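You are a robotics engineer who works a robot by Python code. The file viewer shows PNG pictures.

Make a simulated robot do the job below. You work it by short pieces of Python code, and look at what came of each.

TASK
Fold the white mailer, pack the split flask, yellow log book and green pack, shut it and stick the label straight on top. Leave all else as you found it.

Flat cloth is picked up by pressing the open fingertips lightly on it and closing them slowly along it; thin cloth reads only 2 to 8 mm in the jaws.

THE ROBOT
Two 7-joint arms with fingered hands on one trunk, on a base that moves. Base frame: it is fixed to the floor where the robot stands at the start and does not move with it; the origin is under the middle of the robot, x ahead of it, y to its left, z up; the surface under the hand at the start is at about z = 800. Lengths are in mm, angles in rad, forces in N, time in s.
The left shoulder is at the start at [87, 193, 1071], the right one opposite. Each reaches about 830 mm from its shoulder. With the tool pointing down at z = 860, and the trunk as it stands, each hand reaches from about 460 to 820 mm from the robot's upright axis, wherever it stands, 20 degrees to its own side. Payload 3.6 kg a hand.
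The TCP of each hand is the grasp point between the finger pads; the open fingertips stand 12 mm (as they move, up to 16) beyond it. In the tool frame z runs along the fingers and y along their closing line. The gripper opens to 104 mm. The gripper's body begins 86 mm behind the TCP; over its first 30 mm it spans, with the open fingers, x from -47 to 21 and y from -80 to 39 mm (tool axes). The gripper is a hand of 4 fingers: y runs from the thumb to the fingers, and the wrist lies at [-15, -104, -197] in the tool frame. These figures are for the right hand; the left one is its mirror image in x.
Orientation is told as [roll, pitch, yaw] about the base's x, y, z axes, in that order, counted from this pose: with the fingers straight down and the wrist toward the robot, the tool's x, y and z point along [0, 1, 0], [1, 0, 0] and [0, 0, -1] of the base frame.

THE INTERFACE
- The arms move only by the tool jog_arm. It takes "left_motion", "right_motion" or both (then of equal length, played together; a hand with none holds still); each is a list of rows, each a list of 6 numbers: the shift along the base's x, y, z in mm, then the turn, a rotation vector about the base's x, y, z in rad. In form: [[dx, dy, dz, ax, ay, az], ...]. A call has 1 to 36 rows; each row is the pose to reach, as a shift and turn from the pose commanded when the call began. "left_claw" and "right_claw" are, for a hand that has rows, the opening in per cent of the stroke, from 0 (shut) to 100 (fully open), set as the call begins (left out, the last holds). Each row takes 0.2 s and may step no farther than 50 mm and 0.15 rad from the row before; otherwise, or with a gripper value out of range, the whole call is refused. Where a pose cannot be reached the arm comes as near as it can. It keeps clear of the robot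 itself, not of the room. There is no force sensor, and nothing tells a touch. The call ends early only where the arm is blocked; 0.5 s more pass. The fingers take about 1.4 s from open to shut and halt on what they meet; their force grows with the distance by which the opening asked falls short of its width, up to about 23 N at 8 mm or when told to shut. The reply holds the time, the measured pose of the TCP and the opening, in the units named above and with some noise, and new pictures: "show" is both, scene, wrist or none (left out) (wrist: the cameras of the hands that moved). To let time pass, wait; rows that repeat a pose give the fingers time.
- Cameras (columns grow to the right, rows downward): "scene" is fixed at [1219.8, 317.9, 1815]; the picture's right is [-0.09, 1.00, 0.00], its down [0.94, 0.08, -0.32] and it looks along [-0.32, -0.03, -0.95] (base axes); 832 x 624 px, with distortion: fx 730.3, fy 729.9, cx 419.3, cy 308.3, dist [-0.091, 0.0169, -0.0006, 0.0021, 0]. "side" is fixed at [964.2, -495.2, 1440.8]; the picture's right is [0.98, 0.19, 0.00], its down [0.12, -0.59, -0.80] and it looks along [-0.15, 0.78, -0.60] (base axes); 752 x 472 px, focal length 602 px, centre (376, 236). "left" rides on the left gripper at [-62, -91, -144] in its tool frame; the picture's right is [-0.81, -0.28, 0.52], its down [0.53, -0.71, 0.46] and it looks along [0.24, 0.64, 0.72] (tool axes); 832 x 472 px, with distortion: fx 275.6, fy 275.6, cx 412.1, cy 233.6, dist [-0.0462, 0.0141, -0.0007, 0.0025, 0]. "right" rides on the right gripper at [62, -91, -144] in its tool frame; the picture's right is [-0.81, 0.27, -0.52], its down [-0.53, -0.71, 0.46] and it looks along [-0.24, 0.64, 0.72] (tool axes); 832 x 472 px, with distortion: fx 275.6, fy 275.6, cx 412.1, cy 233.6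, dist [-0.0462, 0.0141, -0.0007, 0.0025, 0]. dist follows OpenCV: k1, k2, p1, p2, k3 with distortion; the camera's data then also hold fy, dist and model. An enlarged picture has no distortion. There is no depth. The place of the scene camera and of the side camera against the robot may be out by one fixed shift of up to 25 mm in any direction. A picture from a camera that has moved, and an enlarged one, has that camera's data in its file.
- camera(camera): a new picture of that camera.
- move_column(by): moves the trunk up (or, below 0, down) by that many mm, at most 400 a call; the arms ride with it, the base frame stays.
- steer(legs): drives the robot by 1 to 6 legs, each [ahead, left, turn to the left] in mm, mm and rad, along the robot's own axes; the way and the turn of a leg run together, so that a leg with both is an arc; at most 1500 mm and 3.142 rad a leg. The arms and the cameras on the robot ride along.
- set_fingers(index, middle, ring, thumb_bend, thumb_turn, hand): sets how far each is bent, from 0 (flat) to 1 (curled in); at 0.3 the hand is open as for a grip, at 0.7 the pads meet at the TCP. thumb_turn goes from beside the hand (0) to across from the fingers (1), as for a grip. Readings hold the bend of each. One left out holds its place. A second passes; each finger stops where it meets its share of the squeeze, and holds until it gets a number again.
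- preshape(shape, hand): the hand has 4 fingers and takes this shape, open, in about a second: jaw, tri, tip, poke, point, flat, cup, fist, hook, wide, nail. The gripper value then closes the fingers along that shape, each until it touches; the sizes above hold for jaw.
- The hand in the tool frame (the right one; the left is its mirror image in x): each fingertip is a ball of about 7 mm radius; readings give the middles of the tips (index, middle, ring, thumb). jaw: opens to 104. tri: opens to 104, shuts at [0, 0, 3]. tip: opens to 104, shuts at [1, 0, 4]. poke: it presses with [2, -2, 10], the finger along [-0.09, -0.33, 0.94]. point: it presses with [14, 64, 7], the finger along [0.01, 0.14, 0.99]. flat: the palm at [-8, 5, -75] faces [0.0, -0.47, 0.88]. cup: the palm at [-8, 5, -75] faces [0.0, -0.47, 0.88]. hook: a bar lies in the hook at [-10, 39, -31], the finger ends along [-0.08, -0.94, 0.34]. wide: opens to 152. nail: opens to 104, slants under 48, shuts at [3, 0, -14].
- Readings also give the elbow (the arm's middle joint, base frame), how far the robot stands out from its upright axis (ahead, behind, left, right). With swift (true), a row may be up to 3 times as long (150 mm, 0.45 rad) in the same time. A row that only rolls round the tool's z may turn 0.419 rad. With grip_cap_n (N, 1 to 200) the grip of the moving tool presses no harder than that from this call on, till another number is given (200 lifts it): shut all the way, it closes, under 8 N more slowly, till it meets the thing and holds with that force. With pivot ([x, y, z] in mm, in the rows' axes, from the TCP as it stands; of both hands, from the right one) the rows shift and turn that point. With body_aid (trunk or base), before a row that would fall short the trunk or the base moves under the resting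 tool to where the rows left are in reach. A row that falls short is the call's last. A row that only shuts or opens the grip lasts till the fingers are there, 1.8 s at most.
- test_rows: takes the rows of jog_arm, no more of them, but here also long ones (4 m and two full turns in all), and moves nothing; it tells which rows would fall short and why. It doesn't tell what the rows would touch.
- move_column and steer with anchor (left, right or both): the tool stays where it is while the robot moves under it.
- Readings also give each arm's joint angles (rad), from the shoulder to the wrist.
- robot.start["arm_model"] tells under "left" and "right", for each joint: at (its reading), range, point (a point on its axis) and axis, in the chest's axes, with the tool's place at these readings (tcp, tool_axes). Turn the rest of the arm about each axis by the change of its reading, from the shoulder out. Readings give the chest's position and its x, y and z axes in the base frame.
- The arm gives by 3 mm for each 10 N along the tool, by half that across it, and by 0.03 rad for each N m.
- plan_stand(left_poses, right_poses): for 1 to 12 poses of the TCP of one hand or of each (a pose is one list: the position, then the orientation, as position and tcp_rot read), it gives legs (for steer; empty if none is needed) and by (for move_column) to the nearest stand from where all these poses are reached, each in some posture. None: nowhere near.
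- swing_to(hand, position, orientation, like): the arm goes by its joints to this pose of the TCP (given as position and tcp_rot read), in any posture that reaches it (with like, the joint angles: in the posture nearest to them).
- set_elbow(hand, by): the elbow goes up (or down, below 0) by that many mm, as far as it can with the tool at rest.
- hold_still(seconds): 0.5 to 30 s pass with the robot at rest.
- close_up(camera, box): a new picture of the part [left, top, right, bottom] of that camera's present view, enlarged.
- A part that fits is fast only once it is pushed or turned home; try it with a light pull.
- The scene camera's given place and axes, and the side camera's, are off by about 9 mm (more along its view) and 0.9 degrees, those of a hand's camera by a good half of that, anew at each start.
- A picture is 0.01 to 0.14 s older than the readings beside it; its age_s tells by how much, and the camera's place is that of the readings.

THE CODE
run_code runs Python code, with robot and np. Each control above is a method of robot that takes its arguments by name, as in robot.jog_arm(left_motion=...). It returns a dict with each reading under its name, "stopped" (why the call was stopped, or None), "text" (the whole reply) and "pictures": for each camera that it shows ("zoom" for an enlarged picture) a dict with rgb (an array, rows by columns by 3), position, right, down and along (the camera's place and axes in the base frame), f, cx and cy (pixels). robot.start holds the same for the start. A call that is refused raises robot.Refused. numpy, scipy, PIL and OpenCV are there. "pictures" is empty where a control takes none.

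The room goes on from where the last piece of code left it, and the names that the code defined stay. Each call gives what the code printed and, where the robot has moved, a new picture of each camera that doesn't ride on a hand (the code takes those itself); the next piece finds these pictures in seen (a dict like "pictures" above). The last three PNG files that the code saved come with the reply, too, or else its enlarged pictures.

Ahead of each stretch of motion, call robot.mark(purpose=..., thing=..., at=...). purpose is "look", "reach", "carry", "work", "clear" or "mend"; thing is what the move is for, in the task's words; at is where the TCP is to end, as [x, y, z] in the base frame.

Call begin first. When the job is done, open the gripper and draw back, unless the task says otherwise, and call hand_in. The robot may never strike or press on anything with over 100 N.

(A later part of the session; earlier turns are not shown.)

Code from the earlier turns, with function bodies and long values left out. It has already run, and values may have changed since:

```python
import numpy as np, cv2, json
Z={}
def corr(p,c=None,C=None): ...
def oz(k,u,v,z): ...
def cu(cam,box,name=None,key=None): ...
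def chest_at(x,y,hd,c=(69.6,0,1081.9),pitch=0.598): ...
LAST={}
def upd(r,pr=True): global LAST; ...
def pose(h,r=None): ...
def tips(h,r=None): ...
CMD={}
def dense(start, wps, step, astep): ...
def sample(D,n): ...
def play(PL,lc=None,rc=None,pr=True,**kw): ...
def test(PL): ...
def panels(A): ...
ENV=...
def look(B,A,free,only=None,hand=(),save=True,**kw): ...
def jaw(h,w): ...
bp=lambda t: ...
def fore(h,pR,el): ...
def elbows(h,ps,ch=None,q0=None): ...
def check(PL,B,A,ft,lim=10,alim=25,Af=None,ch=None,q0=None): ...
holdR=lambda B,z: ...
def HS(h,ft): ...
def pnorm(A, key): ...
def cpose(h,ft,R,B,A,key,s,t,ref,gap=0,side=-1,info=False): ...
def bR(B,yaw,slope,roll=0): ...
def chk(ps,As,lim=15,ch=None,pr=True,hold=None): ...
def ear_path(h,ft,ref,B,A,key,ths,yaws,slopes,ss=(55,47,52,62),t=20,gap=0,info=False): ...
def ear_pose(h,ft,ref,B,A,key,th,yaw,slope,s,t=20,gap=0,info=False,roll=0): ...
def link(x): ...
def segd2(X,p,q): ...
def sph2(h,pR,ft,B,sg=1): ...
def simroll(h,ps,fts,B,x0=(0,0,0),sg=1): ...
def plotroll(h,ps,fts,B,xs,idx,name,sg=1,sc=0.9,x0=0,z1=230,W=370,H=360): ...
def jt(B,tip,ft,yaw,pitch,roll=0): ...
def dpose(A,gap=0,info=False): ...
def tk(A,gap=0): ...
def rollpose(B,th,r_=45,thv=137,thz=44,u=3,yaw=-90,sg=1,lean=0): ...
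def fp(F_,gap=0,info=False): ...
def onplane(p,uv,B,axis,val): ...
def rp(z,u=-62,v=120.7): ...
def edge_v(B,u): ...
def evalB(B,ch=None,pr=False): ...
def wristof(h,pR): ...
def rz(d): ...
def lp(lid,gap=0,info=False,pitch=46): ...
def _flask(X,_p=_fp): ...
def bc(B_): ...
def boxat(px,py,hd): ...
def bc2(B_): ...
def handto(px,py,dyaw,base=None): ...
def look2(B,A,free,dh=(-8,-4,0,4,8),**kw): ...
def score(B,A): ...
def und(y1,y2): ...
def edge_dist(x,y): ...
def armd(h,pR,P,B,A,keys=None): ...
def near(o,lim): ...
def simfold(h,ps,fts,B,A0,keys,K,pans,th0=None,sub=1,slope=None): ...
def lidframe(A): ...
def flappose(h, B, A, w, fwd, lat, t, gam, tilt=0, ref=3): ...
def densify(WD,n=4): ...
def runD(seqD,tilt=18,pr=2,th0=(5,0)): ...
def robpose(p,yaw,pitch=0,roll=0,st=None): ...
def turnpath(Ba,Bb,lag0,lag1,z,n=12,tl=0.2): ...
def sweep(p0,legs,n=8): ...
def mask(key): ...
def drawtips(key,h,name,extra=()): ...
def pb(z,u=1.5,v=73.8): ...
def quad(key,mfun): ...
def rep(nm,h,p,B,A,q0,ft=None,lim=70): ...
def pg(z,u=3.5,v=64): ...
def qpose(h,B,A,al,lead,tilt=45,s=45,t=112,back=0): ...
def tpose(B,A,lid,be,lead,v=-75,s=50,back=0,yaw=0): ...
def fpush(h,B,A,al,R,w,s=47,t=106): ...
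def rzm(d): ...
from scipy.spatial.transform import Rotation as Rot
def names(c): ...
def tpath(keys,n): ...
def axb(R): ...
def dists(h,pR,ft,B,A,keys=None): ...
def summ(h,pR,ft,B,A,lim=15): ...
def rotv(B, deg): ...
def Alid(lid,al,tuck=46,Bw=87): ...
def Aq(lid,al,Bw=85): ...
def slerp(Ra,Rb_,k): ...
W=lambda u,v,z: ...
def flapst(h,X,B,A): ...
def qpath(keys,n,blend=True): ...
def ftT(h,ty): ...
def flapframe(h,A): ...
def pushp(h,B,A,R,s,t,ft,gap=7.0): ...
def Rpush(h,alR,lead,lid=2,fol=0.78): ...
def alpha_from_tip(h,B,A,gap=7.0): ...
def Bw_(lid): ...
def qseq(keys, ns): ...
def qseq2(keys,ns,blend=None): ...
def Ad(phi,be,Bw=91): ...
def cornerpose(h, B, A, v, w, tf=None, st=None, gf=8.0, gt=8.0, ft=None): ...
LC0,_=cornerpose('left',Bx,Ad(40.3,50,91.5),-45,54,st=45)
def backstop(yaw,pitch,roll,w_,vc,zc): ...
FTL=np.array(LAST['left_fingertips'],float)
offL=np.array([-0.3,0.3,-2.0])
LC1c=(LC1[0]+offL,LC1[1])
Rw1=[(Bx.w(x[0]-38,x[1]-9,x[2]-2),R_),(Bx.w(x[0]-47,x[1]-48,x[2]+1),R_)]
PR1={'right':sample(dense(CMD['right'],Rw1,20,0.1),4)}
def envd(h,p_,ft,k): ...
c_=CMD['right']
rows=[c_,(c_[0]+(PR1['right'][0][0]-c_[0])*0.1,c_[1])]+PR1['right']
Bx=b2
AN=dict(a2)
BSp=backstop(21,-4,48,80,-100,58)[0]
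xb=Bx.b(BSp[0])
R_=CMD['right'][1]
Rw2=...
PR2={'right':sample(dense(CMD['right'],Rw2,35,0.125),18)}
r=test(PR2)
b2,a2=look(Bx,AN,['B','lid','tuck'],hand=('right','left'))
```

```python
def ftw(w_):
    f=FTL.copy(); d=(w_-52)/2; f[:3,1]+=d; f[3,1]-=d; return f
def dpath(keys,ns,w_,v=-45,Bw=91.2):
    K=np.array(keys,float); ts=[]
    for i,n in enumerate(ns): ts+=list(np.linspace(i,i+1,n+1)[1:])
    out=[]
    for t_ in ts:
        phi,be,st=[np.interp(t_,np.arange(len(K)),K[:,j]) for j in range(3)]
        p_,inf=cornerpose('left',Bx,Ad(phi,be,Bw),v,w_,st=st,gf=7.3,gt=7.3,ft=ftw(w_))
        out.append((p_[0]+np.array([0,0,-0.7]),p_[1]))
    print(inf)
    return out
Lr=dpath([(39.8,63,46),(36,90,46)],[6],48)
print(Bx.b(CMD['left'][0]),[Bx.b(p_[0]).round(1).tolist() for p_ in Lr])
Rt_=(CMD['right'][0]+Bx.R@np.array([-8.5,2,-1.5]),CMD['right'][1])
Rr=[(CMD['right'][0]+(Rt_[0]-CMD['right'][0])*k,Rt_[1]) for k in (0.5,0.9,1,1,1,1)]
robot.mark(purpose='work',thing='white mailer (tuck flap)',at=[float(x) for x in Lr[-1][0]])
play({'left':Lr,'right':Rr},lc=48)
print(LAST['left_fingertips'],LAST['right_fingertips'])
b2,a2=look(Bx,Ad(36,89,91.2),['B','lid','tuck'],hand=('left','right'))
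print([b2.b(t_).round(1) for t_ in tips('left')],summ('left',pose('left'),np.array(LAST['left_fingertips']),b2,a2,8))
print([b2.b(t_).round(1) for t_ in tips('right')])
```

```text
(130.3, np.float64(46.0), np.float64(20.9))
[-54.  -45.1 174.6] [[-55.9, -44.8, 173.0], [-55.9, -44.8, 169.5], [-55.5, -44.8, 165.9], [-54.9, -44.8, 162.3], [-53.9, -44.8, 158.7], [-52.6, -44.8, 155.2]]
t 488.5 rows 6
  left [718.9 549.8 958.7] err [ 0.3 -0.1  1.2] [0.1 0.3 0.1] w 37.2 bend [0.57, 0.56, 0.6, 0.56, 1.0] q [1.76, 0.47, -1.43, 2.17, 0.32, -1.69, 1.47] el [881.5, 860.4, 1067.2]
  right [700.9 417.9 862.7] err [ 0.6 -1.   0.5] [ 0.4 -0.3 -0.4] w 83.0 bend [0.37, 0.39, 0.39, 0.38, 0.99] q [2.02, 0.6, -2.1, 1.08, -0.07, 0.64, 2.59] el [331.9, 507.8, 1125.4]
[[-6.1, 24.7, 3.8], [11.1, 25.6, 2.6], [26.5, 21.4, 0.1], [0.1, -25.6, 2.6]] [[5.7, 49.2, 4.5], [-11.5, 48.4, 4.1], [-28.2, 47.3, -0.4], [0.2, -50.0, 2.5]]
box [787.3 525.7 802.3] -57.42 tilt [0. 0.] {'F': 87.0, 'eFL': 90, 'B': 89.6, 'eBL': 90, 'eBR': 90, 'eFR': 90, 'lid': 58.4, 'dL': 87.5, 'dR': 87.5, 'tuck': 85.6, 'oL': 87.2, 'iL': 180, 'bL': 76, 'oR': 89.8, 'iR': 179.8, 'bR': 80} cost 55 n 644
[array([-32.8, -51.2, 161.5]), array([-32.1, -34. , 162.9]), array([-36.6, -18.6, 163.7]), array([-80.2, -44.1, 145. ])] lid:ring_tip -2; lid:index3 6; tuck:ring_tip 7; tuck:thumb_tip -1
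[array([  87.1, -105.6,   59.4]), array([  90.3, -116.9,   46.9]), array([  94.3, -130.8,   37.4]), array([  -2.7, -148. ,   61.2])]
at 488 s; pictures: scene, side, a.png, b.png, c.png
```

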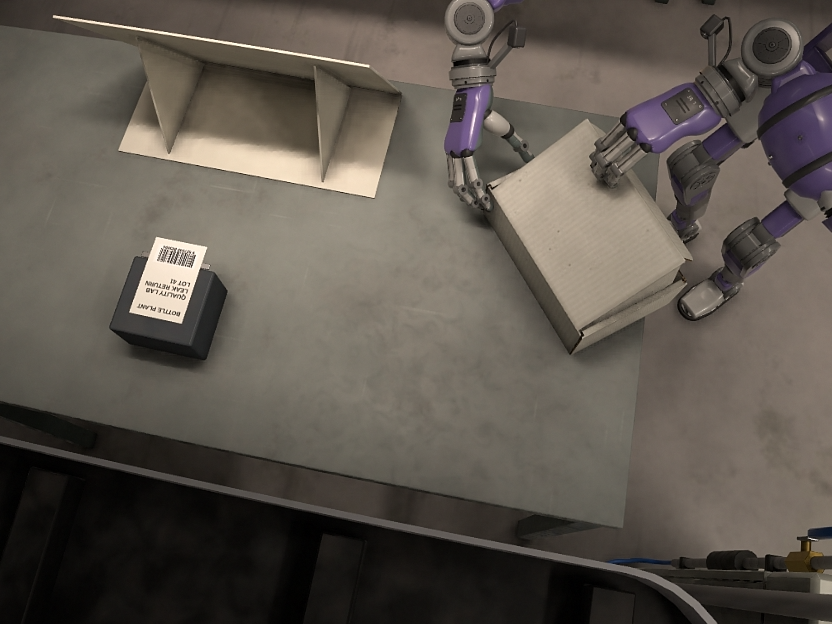

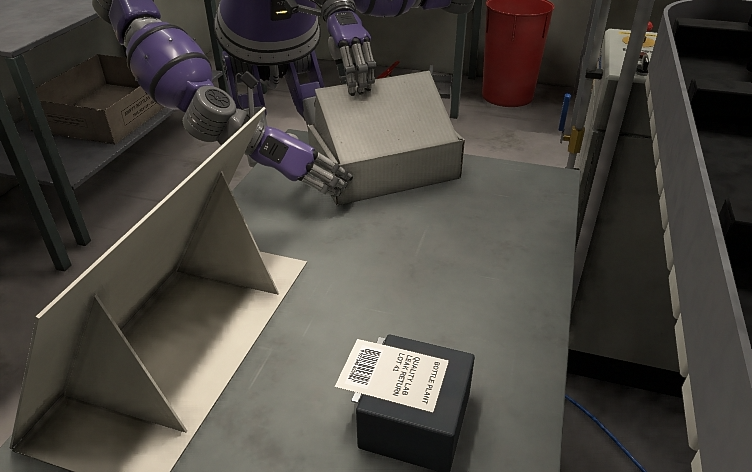

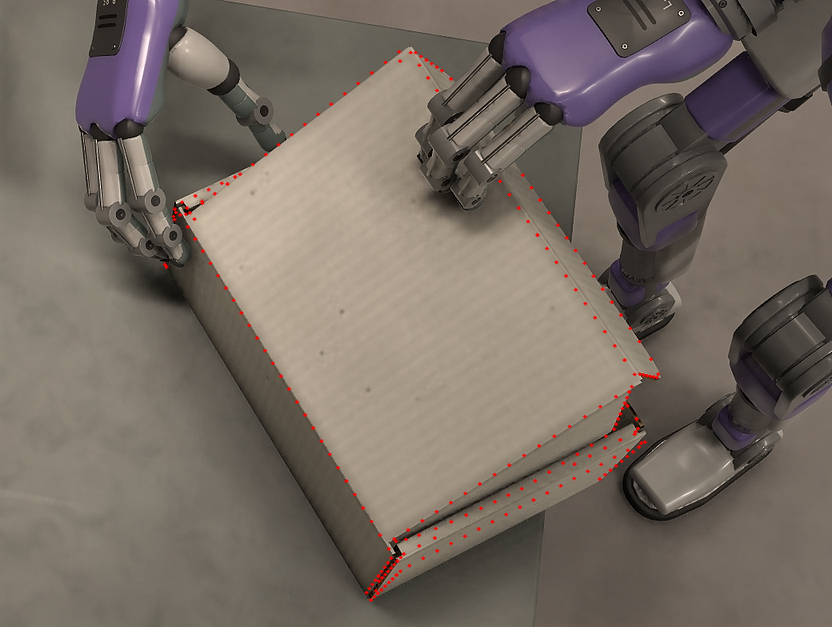

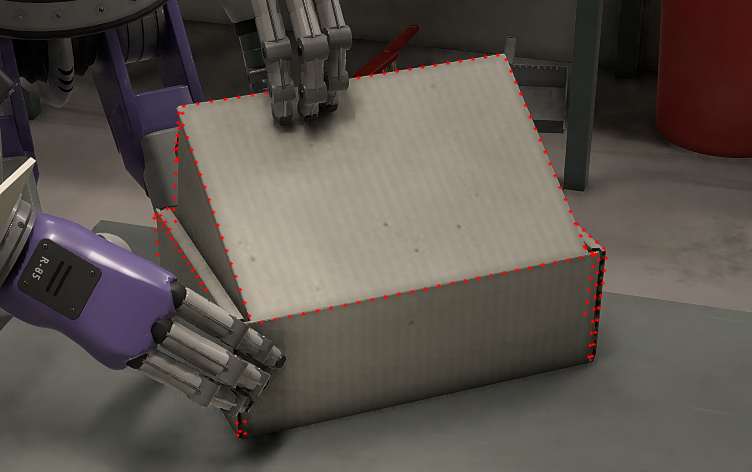

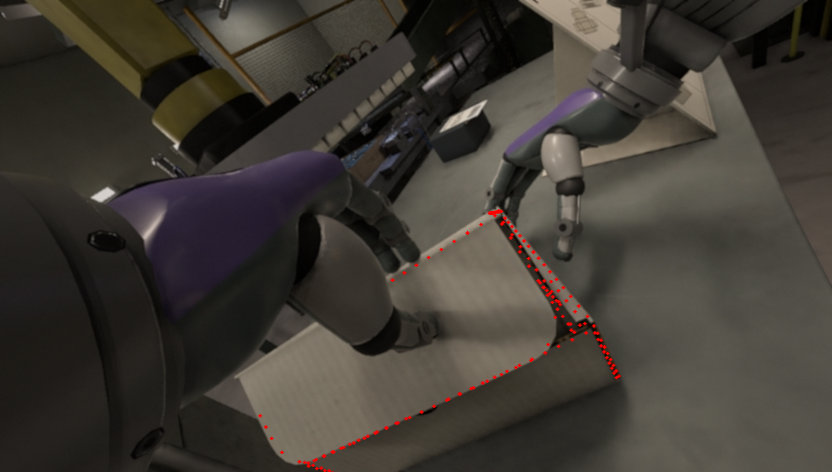

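```python
Bx=b2; AN=dict(a2)
FTL=np.array(LAST['left_fingertips'],float); FTL[1]=(FTL[0]*[0,1,1]+FTL[1]*[2,1,1])/2
def ftw(w_):
    f=FTL.copy(); d=(w_-37)/2; f[:3,1]+=d; f[3,1]-=d; return f
def dpath(keys,ns,v=-44,Bw=89.8):
    K=np.array(keys,float); ts=[0]
    for i,n in enumerate(ns): ts+=list(np.linspace(i,i+1,n+1)[1:])
    out=[]
    for t_ in ts:
        phi,be,st,w_=[np.interp(t_,np.arange(len(K)),K[:,j]) for j in range(4)]
        p_,inf=cornerpose('left',Bx,Ad(phi,be,Bw),v,w_,st=st,gf=7.5,gt=7.5,ft=ftw(w_))
        out.append(p_)
    print(inf)
    return out
Lr=dpath([(32,85.6,32.5,37),(34,99,33,35),(33.5,111,33.5,33)],[3,3])
dp=CMD['left'][0]-Lr[0][0]; dr=Rot.from_matrix(CMD['left'][1]@Lr[0][1].T).as_rotvec()
print(Bx.R.T@dp,np.degrees(Bx.R.T@dr))
Lr=[(p_[0]+dp,Rot.from_rotvec(dr).as_matrix()@p_[1]) for p_ in Lr[1:]]
print(Bx.b(CMD['left'][0]),[Bx.b(p_[0]).round(1).tolist() for p_ in Lr])
robot.mark(purpose='work',thing='white mailer (tuck flap)',at=[float(x) for x in Lr[-1][0]])
play({'left':Lr})
print(LAST['left_fingertips'],LAST['right_fingertips'])
b2,a2=look(Bx,Ad(33,106,89.8),['B','lid','tuck'],hand=('left','right'))
print([b2.b(t_).round(1) for t_ in tips('left')],summ('left',pose('left'),np.array(LAST['left_fingertips']),b2,a2,8))
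P_=panels(a2)['tuck']; print('crease',P_[0].round(1),'tip',(P_[0]+77*P_[1]).round(1))
```

```text
(132.4, np.float64(33.5), np.float64(29.7))
[-1.8 -0.8  0.6] [-0.  -1.4 -1.3]
[-57.4 -44.9 155.2] [[-55.7, -44.9, 155.6], [-53.8, -44.9, 156.0], [-51.8, -44.9, 156.4], [-50.8, -44.9, 155.0], [-49.7, -44.9, 153.6], [-48.5, -44.9, 152.2]]
t 490.3 rows 6
  left [722.7 542.9 954.7] err [-0.7  0.6  0.2] [ 0.1  0.3 -0.3] w 51.0 bend [0.51, 0.51, 0.51, 0.5, 1.0] q [1.72, 0.48, -1.52, 2.19, 0.06, -1.67, 1.52] el [883.0, 870.4, 1056.4]
[[-6.2, 32.1, 3.7], [10.9, 32.0, 4.3], [27.0, 32.2, 0.3], [0.6, -34.5, 2.2]] [[5.8, 48.1, 3.4], [-11.5, 48.4, 4.1], [-28.2, 47.3, -0.4], [0.2, -50.0, 2.5]]
box [789.5 522.1 802.3] -58.57 tilt [0. 0.] {'F': 87.0, 'eFL': 90, 'B': 91.3, 'eBL': 90, 'eBR': 90, 'eFR': 90, 'lid': 60.2, 'dL': 87.5, 'dR': 87.5, 'tuck': 97.9, 'oL': 87.2, 'iL': 180, 'bL': 76, 'oR': 89.8, 'iR': 179.8, 'bR': 80} cost 50 n 607
[array([-23.2, -52.5, 165.7]), array([-22.9, -35.4, 165.1]), array([-24.6, -19.3, 168.5]), array([-81.1, -45.4, 132.8])] tuck:thumb_tip 0
crease [-60.6   0.  156.8] tip [-87.6   0.   84.7]
at 490 s; pictures: scene, side, a.png, b.png, c.png
```

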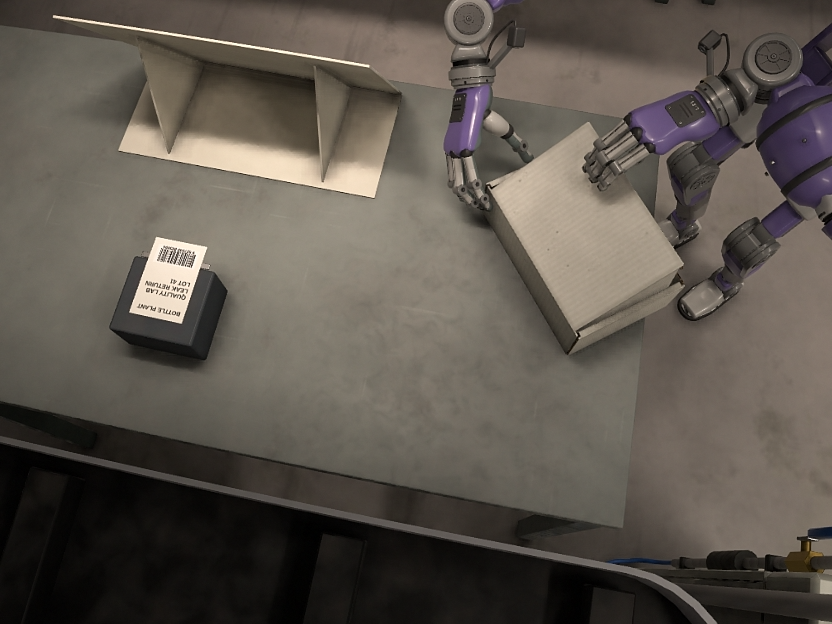

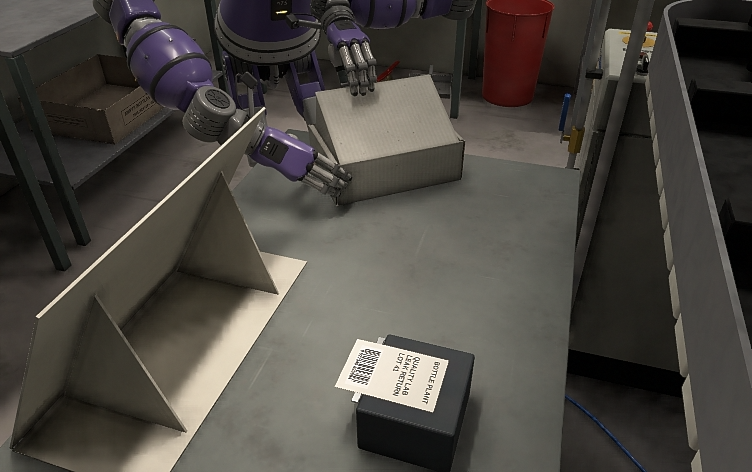

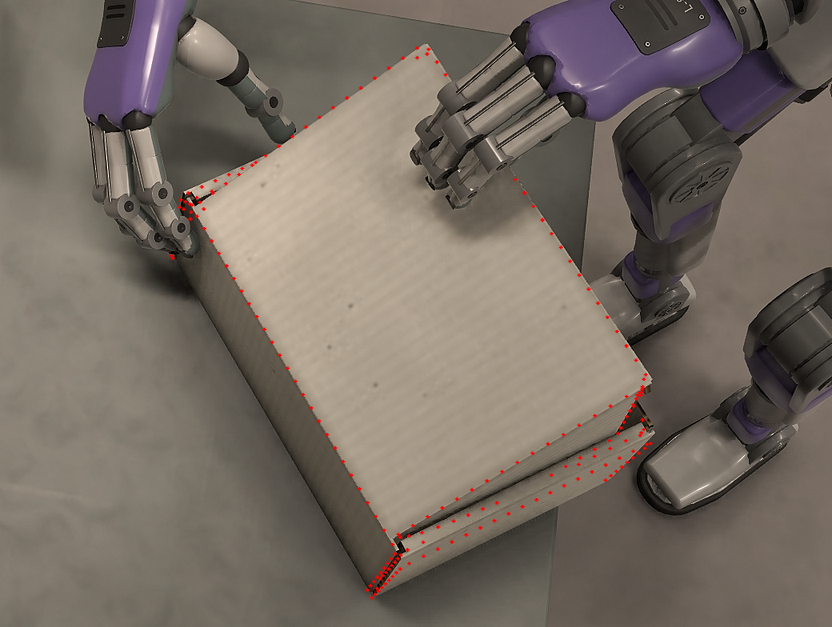

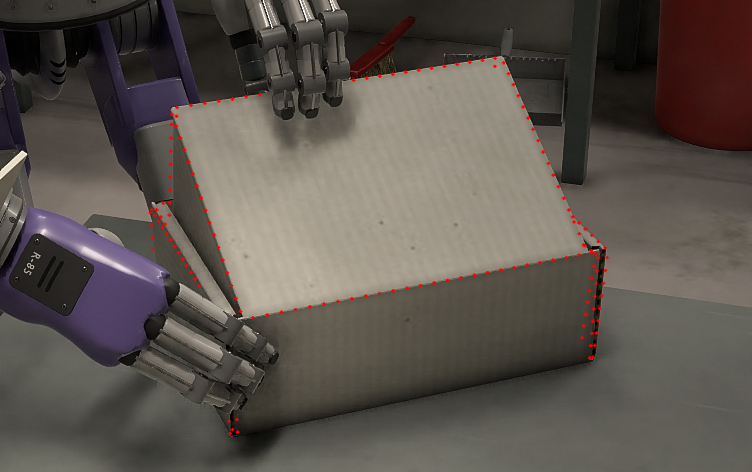

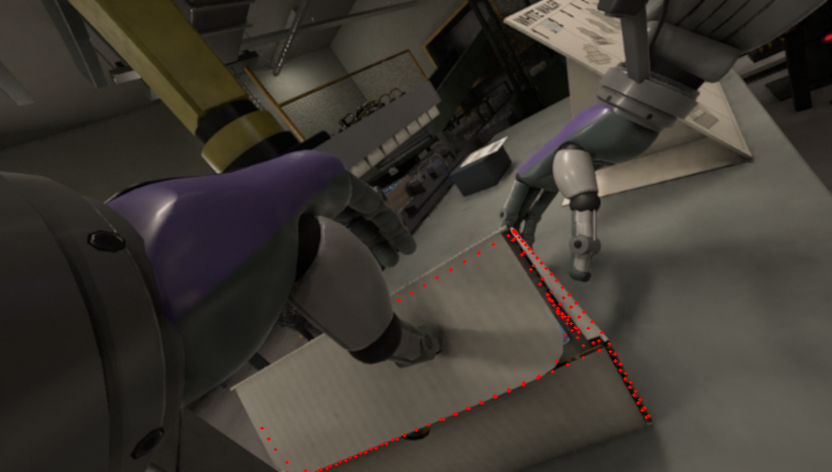

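```python
print([b2.b(t_).round(1) for t_ in tips('right')], Bx.R.T@(pose('right')[0]-CMD['right'][0]))
cu('left',[480,270,680,440],'z1.png','z1'); cu('left',[220,340,470,472],'z2.png','z2'); cu('scene',[630,235,705,310],'z3.png','z3')
```

```text
[array([  84.8, -104.8,   60.5]), array([  88.9, -115. ,   47.1]), array([  93.2, -128.8,   37.6]), array([  -3.6, -147.8,   61.2])] [1.6 0.2 0.6]
at 490 s; pictures: z1.png, z2.png, z3.png
```

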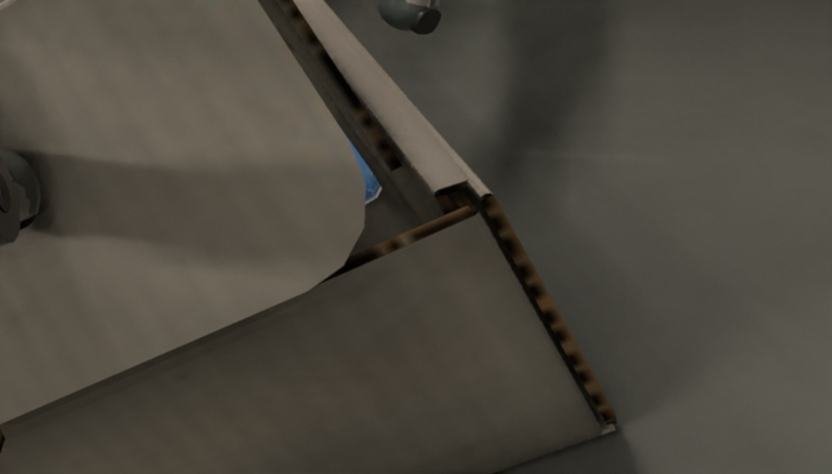

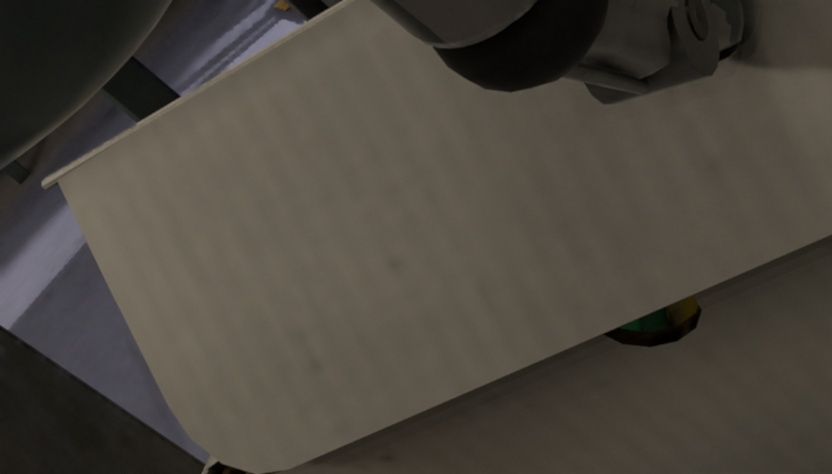

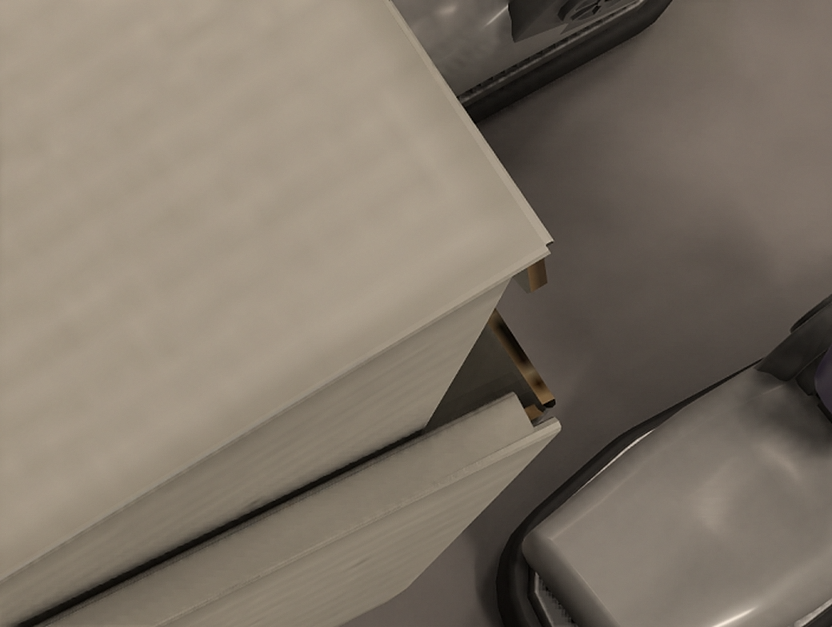

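```python
Bx=b2; AN=dict(a2)
c_=CMD['left']
Lr=[(c_[0]+Bx.R@np.array(d_),c_[1]) for d_ in ([3,0,3.5],[6.5,0,6],[10,0,7],[13.5,0,7])]
robot.mark(purpose='work',thing='white mailer (tuck flap)',at=[float(x) for x in Lr[-1][0]])
play({'left':Lr})
print(LAST['left_fingertips'],LAST['right_fingertips'])
b2,a2=look(Bx,Ad(32,108,91),['B','lid','tuck'],hand=('left','right'))
print([b2.b(t_).round(1) for t_ in tips('left')],summ('left',pose('left'),np.array(LAST['left_fingertips']),b2,a2,8))
P_=panels(a2)['tuck']; print('crease',P_[0].round(1),'tip',(P_[0]+77*P_[1]).round(1),[b2.b(t_).round(1) for t_ in tips('right')][:2])
cu('left',[440,270,680,440],'c.png','z1')
```

```text
t 491.6 rows 4
  left [730.  530.6 961.1] err [-0.4 -0.2 -0.4] [ 0.3  0.4 -0.3] w 49.4 bend [0.51, 0.51, 0.51, 0.51, 1.0] q [1.75, 0.48, -1.51, 2.15, 0.09, -1.63, 1.52] el [888.4, 866.2, 1066.1]
[[-6.2, 32.1, 3.7], [10.9, 32.0, 4.3], [27.0, 32.2, 0.3], [1.3, -32.9, 3.0]] [[5.8, 48.1, 3.4], [-11.5, 48.4, 4.1], [-28.2, 47.3, -0.4], [0.2, -50.0, 2.5]]
box [792.  519.4 802.3] -59.42 tilt [0. 0.] {'F': 87.0, 'eFL': 90, 'B': 91.3, 'eBL': 90, 'eBR': 90, 'eFR': 90, 'lid': 54.7, 'dL': 87.5, 'dR': 87.5, 'tuck': 103.9, 'oL': 87.2, 'iL': 180, 'bL': 76, 'oR': 89.8, 'iR': 179.8, 'bR': 80} cost 59 n 612
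[array([-11.7, -53.7, 172. ]), array([-11.5, -36.6, 171.4]), array([-13.5, -20.5, 174.9]), array([-68. , -46.6, 139.4])] tuck:thumb_tip -7
crease [-52.7   0.  169.9] tip [-79.2   0.   97.6] [array([  83.1, -105.3,   60.3]), array([  87.3, -115.4,   46.9])]
at 492 s; pictures: scene, side, a.png, b.png, c.png
```

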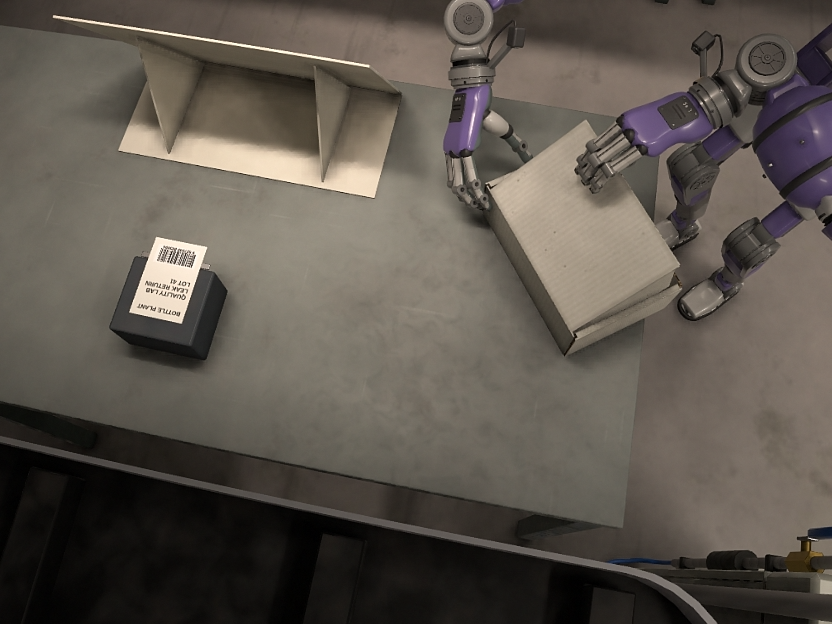

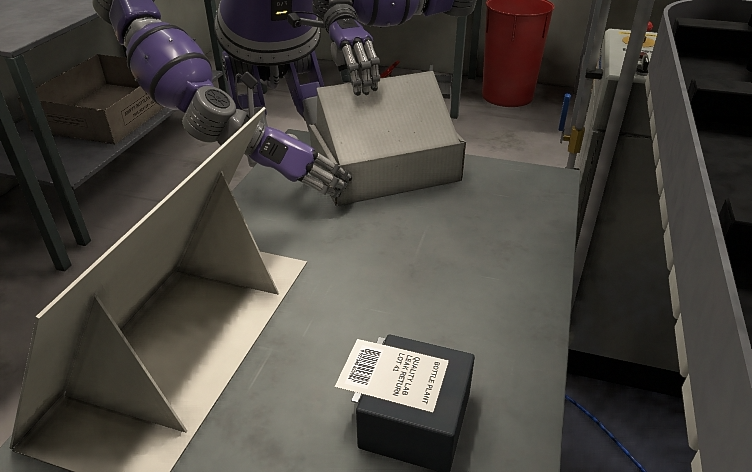

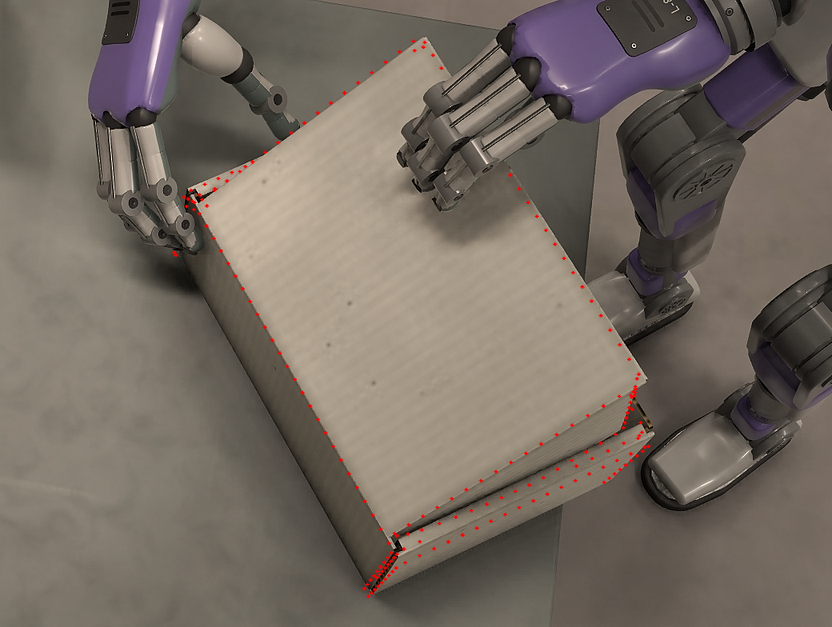

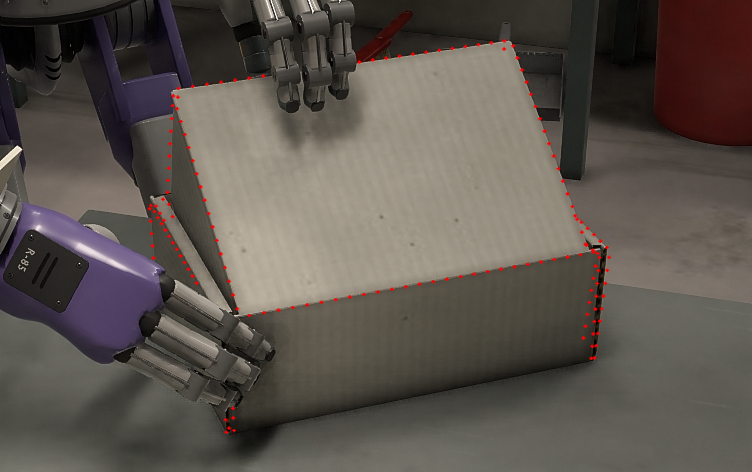

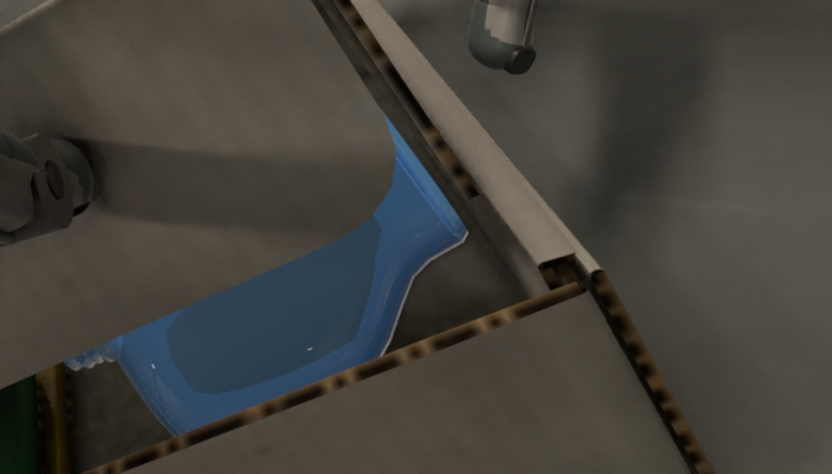

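```python
Bx=b2; AN=dict(a2)
def ray_b(key,u,v,B):
    X0=oz(key,u,v,802.3); X1=oz(key,u,v,1002.3)
    return B.b(np.array(X0)),B.b(np.array(X1))
def u_at(key,uv,z,B):
    p0_,p1_=ray_b(key,uv[0],uv[1],B); k=(z-p0_[2])/(p1_[2]-p0_[2]); return (p0_+k*(p1_-p0_)).round(1)
print('wall top outer',u_at('z1',(300,395),81.4,Bx),u_at('z1',(560,302),81.4,Bx))
for z in (84,88,92,96,100): print('tip',z,u_at('z1',(200,302),z,Bx),u_at('z1',(30,375),z,Bx))
for z in (160,164,168,172): print('crease',z,u_at('z1',(30,18),z,Bx))
print(Bx.b(corr(Z['z1'])['position']) if isinstance(corr(Z['z1']),dict) else '')
```

```text
wall top outer [-85.7 -64.2  81.4] [ -87.3 -116.3   81.4]
tip 84 [-59.2 -48.8  84. ] [-58.4   1.3  84. ]
tip 88 [-62.6 -50.3  88. ] [-61.8  -1.6  88. ]
tip 92 [-65.9 -51.8  92. ] [-65.2  -4.4  92. ]
tip 96 [-69.3 -53.3  96. ] [-68.5  -7.2  96. ]
tip 100 [-72.6 -54.8 100. ] [-71.9 -10.  100. ]
crease 160 [-34.6 -51.7 160. ]
crease 164 [-42.6 -54.6 164. ]
crease 168 [-50.5 -57.5 168. ]
crease 172 [-58.5 -60.3 172. ]
[-186.7 -106.3  236.4]
at 492 s; pictures: none, as the robot has not moved
```

```python
FTL=np.array(LAST['left_fingertips'],float)
th0=Bx.b(CMD['left'][0]+CMD['left'][1]@FTL[3]); th_act=Bx.b(tips('left')[3]); print(th0,th_act)
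def thumb_xy(phi,be,s=30,g=10.2):
    ph=np.radians(phi); C_=np.array([79.2-159*np.cos(ph),81+159*np.sin(ph)]); a_=np.radians(be-phi)
    return C_+s*np.array([-np.cos(a_),-np.sin(a_)])+g*np.array([-np.sin(a_),np.cos(a_)])
K=np.array([(33.1,115.6,0),(26,111,2),(17.5,103,7)]); ts=np.linspace(0,2,8); Lr=[]
x0=thumb_xy(33.1,115.6); print(x0)
for t_ in ts[1:]:
    phi,be,dp_=[np.interp(t_,[0,1,2],K[:,j]) for j in range(3)]
    d_=thumb_xy(phi,be)-x0
    R_=rotv(Bx,-dp_)@CMD['left'][1]
    Lr.append((Bx.w(th0[0]+d_[0],th0[1],th0[2]+d_[1])-R_@FTL[3],R_))
    print(round(phi,1),round(be),Bx.b(Lr[-1][0]+R_@FTL[3]).round(1),Bx.b(Lr[-1][0]+R_@FTL[1]).round(1),summ('left',Lr[-1],FTL,Bx,Ad(phi,be,91.3),8))
robot.mark(purpose='work',thing='white mailer (lid and tuck flap)',at=[float(x) for x in Lr[-1][0]])
play({'left':Lr})
print(LAST['left_fingertips'],LAST['right_fingertips'])
b2,a2=look(Bx,Ad(18,103,91),['B','lid','tuck'],hand=('left','right'))
print([b2.b(t_).round(1) for t_ in tips('left')],summ('left',pose('left'),np.array(LAST['left_fingertips']),b2,a2,8))
```

```text
[-67.8 -46.3 139.7] [-68.  -46.6 139.4]
[-68.  139.4]
31.1 114 [-70.4 -46.3 134.7] [-14.  -36.  166.6] tuck:thumb_tip -1
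29.0 113 [-72.9 -46.3 129.7] [-16.1 -36.  161. ] tuck:thumb_tip -1
27.0 112 [-75.2 -46.3 124.6] [-18.1 -36.  155.3] tuck:thumb_tip -1
24.8 110 [-77.7 -46.3 118.9] [-20.1 -36.  148.6] tuck:thumb_tip -1
22.4 108 [-80.3 -46.3 112.7] [-22. -36. 141.] lid:middle_tip 7; tuck:thumb_tip -1
19.9 105 [-82.6 -46.3 106.4] [-23.6 -36.  133.2] lid:middle_tip 4; tuck:thumb_tip -1
17.5 103 [-84.7 -46.3 100. ] [-25.1 -36.  125.3] lid:middle_tip 1; tuck:thumb_tip -1
t 493.7 rows 7
  left [721.9 543.1 919.5] err [-1.  -0.4  1.1] [-0.4 -0.  -0. ] w 54.6 bend [0.5, 0.5, 0.51, 0.48, 1.0] q [1.7, 0.48, -1.53, 2.13, 0.14, -1.62, 1.53] el [881.2, 870.7, 1049.8]
[[-6.6, 33.3, 3.7], [11.4, 34.4, 2.5], [27.0, 32.2, 0.3], [-0.2, -37.7, 3.4]] [[6.7, 44.3, 4.7], [-11.5, 48.4, 4.1], [-28.2, 47.3, -0.4], [0.2, -50.0, 2.5]]
box [791.6 522.4 802.3] -60.9 tilt [0. 0.] {'F': 87.0, 'eFL': 90, 'B': 91.7, 'eBL': 90, 'eBR': 90, 'eFR': 90, 'lid': 66.7, 'dL': 87.5, 'dR': 87.5, 'tuck': 101.9, 'oL': 87.2, 'iL': 180, 'bL': 76, 'oR': 89.8, 'iR': 179.8, 'bR': 80} cost 44 n 636
[array([-19.9, -56.2, 127.6]), array([-20.1, -38.1, 129.2]), array([-23.6, -22.7, 130.2]), array([-84.9, -52.3,  98.5])] F:thumb_tip 7; lid:index_tip -3; lid:index3 5; tuck:thumb_tip -2
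at 494 s; pictures: scene, side, a.png, b.png, c.png
```

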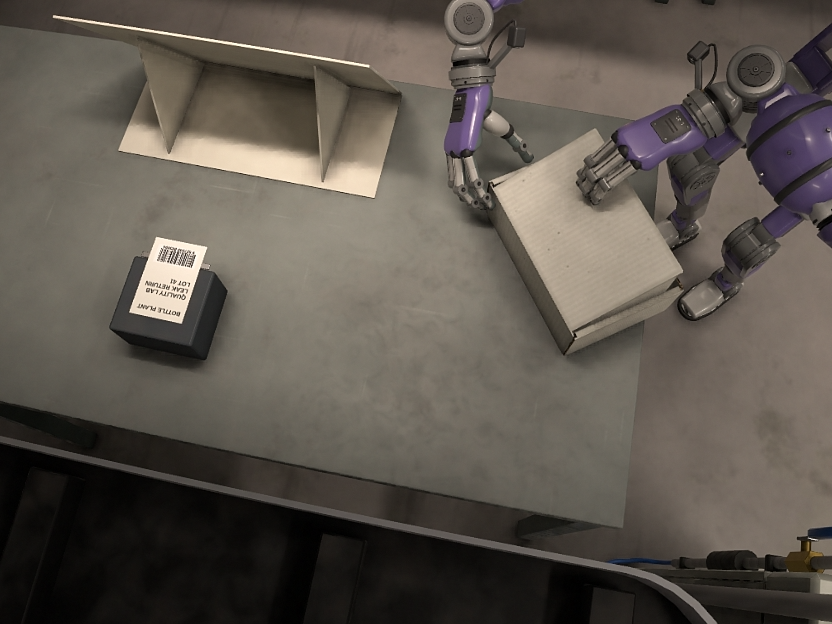

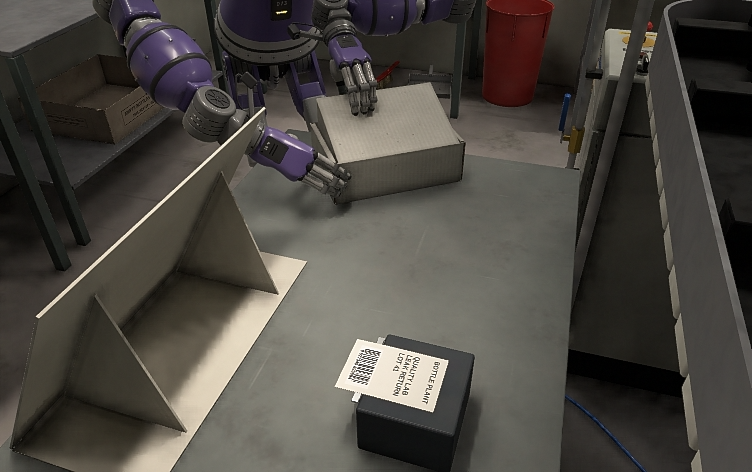

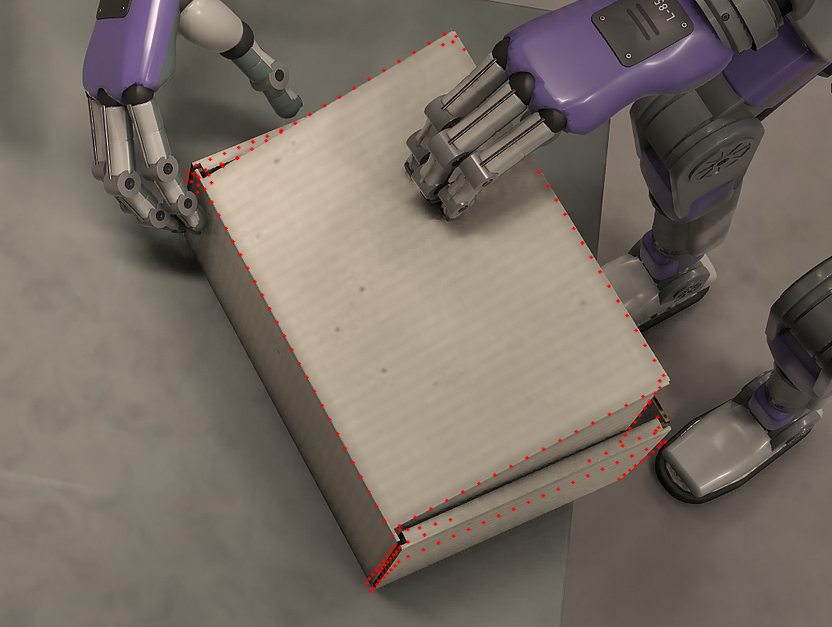

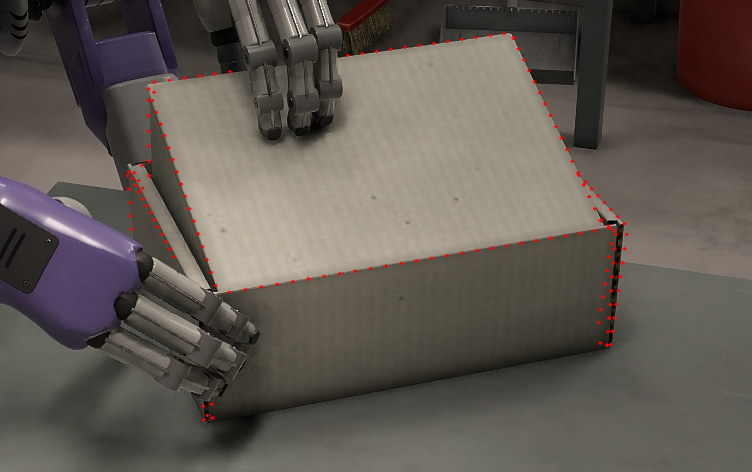

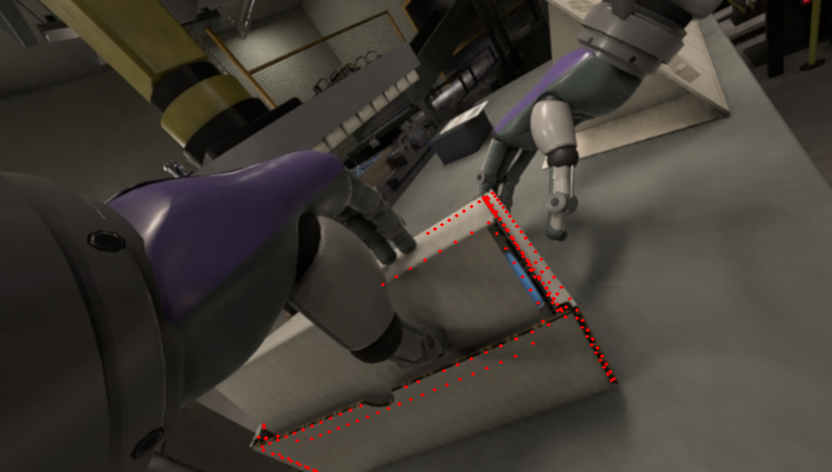

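```python
Bx=b2; AN=dict(a2)
FTL=np.array(LAST['left_fingertips'],float)
f0=Bx.b(CMD['left'][0]+CMD['left'][1]@FTL[0]); hing=np.array([78.8,81.0]); rel_=f0[[0,2]]-hing; rad=np.linalg.norm(rel_); a0=np.arctan2(rel_[1],-rel_[0])
a1=np.arcsin((86.0-81)/rad); Lr=[]
FT2=FTL.copy(); FT2[3]=[0,-64,1]
for k in np.linspace(0,1,7)[1:]:
    a_=a0+(a1-a0)*k; R_=rotv(Bx,-4*k)@CMD['left'][1]
    Lr.append((Bx.w(hing[0]-rad*np.cos(a_),f0[1],81+rad*np.sin(a_))-R_@FTL[0],R_))
print(f0,rad,Bx.b(Lr[-1][0]+R_@FTL[0]),Bx.b(Lr[-1][0]+R_@FT2[3]),summ('left',Lr[-1],FT2,Bx,Ad(0,88,91.5),20))
robot.mark(purpose='work',thing='white mailer (lid)',at=[float(x) for x in Lr[-1][0]])
r=robot.set_fingers(thumb_bend=0.22,hand='left'); upd(r); print(r['left_fingertips'])
assert r['left_fingertips'][3][1]<-55
play({'left':Lr})
print(LAST['left_fingertips'],LAST['right_fingertips'])
b2,a2=look(Bx,Ad(1,88,91),['B','lid'],hand=('left','right'))
print([b2.b(t_).round(1) for t_ in tips('left')])
```

```text
[-19.7 -55.1 126.4] 108.48362831095035 [-29.6 -55.1  86. ] [-122.1  -51.9   55.1] lid:index_tip -5; lid:index3 3
t 495.0 stopped None
  left [721.8, 542.4, 917.2] [-0.2, -24.2, -58.7] w 84.3 q [1.7, 0.48, -1.53, 2.12, 0.14, -1.61, 1.53] el [879.8, 867.2, 1045.2]
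  right [699.9, 419.0, 861.5] [48.4, 2.6, -34.7] w 81.4 q [2.01, 0.6, -2.1, 1.07, -0.07, 0.65, 2.58] el [329.4, 506.8, 1124.9]
[[-6.6, 33.3, 3.7], [11.4, 34.4, 2.5], [27.0, 32.2, 0.3], [3.7, -66.5, -1.5]]
t 496.7 rows 6
  left [718.4 550.9 884.9] err [ 0.6 -1.7  4.5] [-0.9 -0.1 -0.2] w 85.5 bend [0.49, 0.48, 0.51, 0.25, 1.0] q [1.64, 0.48, -1.55, 2.1, 0.13, -1.59, 1.54] el [875.8, 875.5, 1031.3]
[[-6.3, 34.4, 4.5], [13.1, 35.8, 2.4], [27.0, 32.2, 0.3], [3.7, -66.5, -1.5]] [[5.6, 46.5, 4.7], [-11.5, 48.4, 4.1], [-28.2, 47.3, -0.4], [0.2, -50.0, 2.5]]
box [792.2 521.8 802.3] -61.12 tilt [0. 0.] {'F': 87.0, 'eFL': 90, 'B': 92.5, 'eBL': 90, 'eBR': 90, 'eFR': 90, 'lid': 87.0, 'dL': 87.5, 'dR': 87.5, 'tuck': 88, 'oL': 87.2, 'iL': 180, 'bL': 76, 'oR': 89.8, 'iR': 179.8, 'bR': 80} cost 53 n 716
[array([-27.1, -55.5,  90.7]), array([-27.3, -36.1,  93.1]), array([-32. , -22.4,  93.8]), array([-123.8,  -49.3,   60.2])]
at 497 s; pictures: scene, side, a.png, b.png, c.png
```

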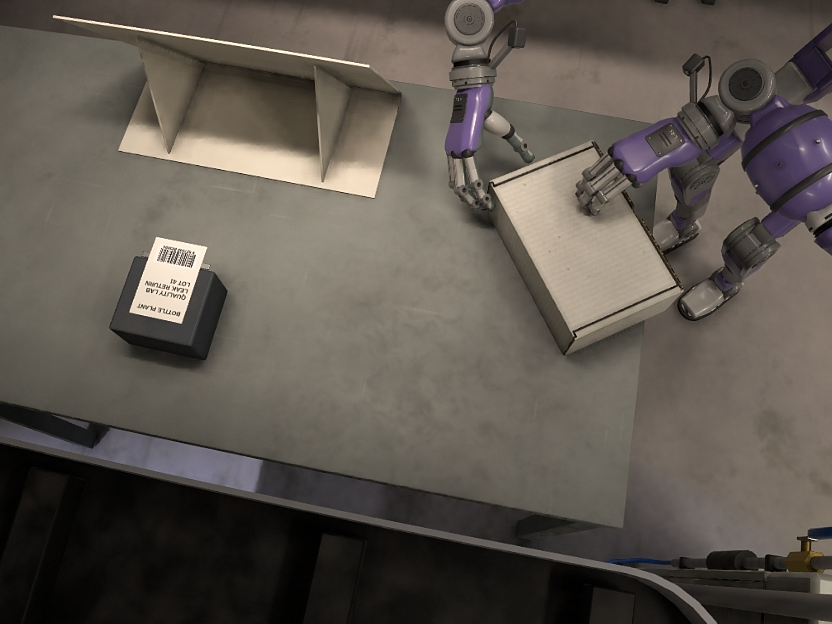

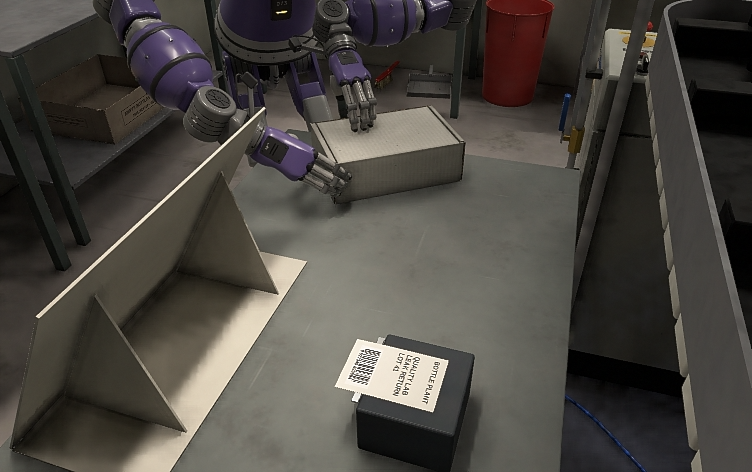

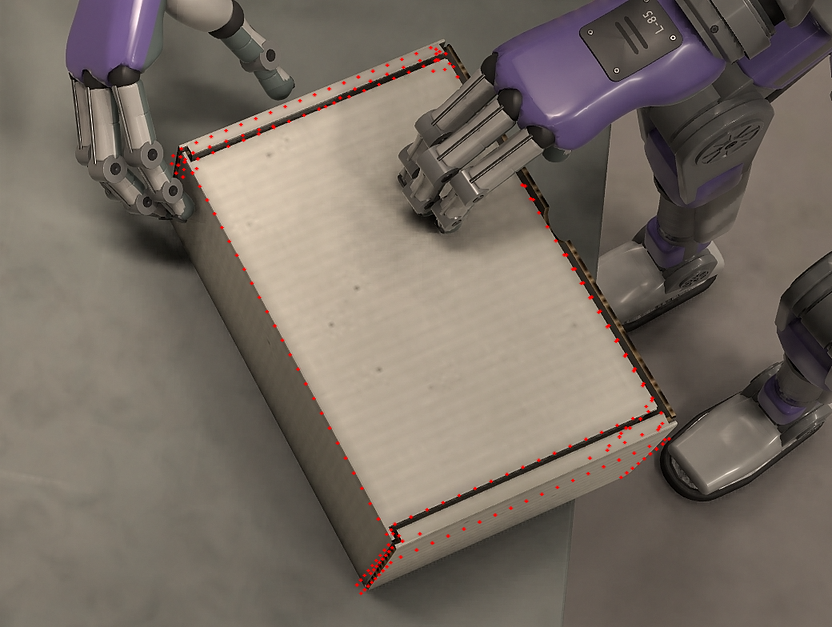

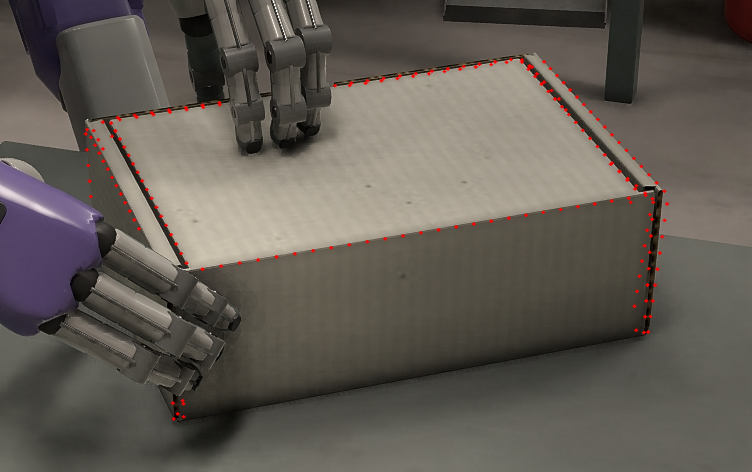

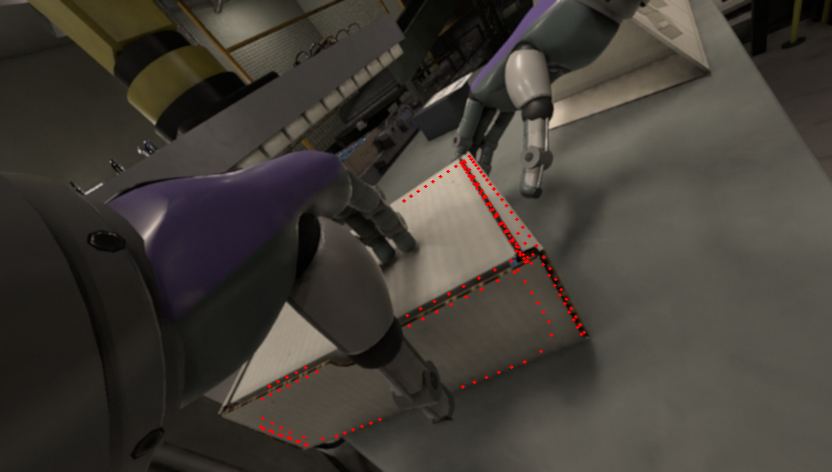

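```python
cu('left',[400,220,580,340],'z1.png','z1'); cu('side',[300,95,470,205],'z2.png','z2'); cu('right',[570,0,800,120],'z3.png','z3')
print(robot.start['chest position'],robot.start['chest axes'],robot.start['trunk travel left (down, up)'],robot.start['stands out'])
print(LAST['chest position'],LAST['chest axes'],LAST['trunk travel left (down, up)'],LAST['stands out'],LAST['robot x, y, heading'])
c=chest_at.__code__; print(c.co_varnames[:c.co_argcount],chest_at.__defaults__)
c=fore.__code__; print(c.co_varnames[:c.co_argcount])
```

```text
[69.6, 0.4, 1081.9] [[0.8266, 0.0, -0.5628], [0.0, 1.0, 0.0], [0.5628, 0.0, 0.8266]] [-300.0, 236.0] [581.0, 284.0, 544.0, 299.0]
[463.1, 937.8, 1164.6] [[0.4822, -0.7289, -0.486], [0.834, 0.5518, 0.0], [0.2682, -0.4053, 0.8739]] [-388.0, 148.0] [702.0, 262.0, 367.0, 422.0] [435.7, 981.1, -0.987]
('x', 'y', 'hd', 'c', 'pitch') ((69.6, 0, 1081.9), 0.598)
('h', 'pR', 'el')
at 497 s; pictures: z1.png, z2.png, z3.png
```

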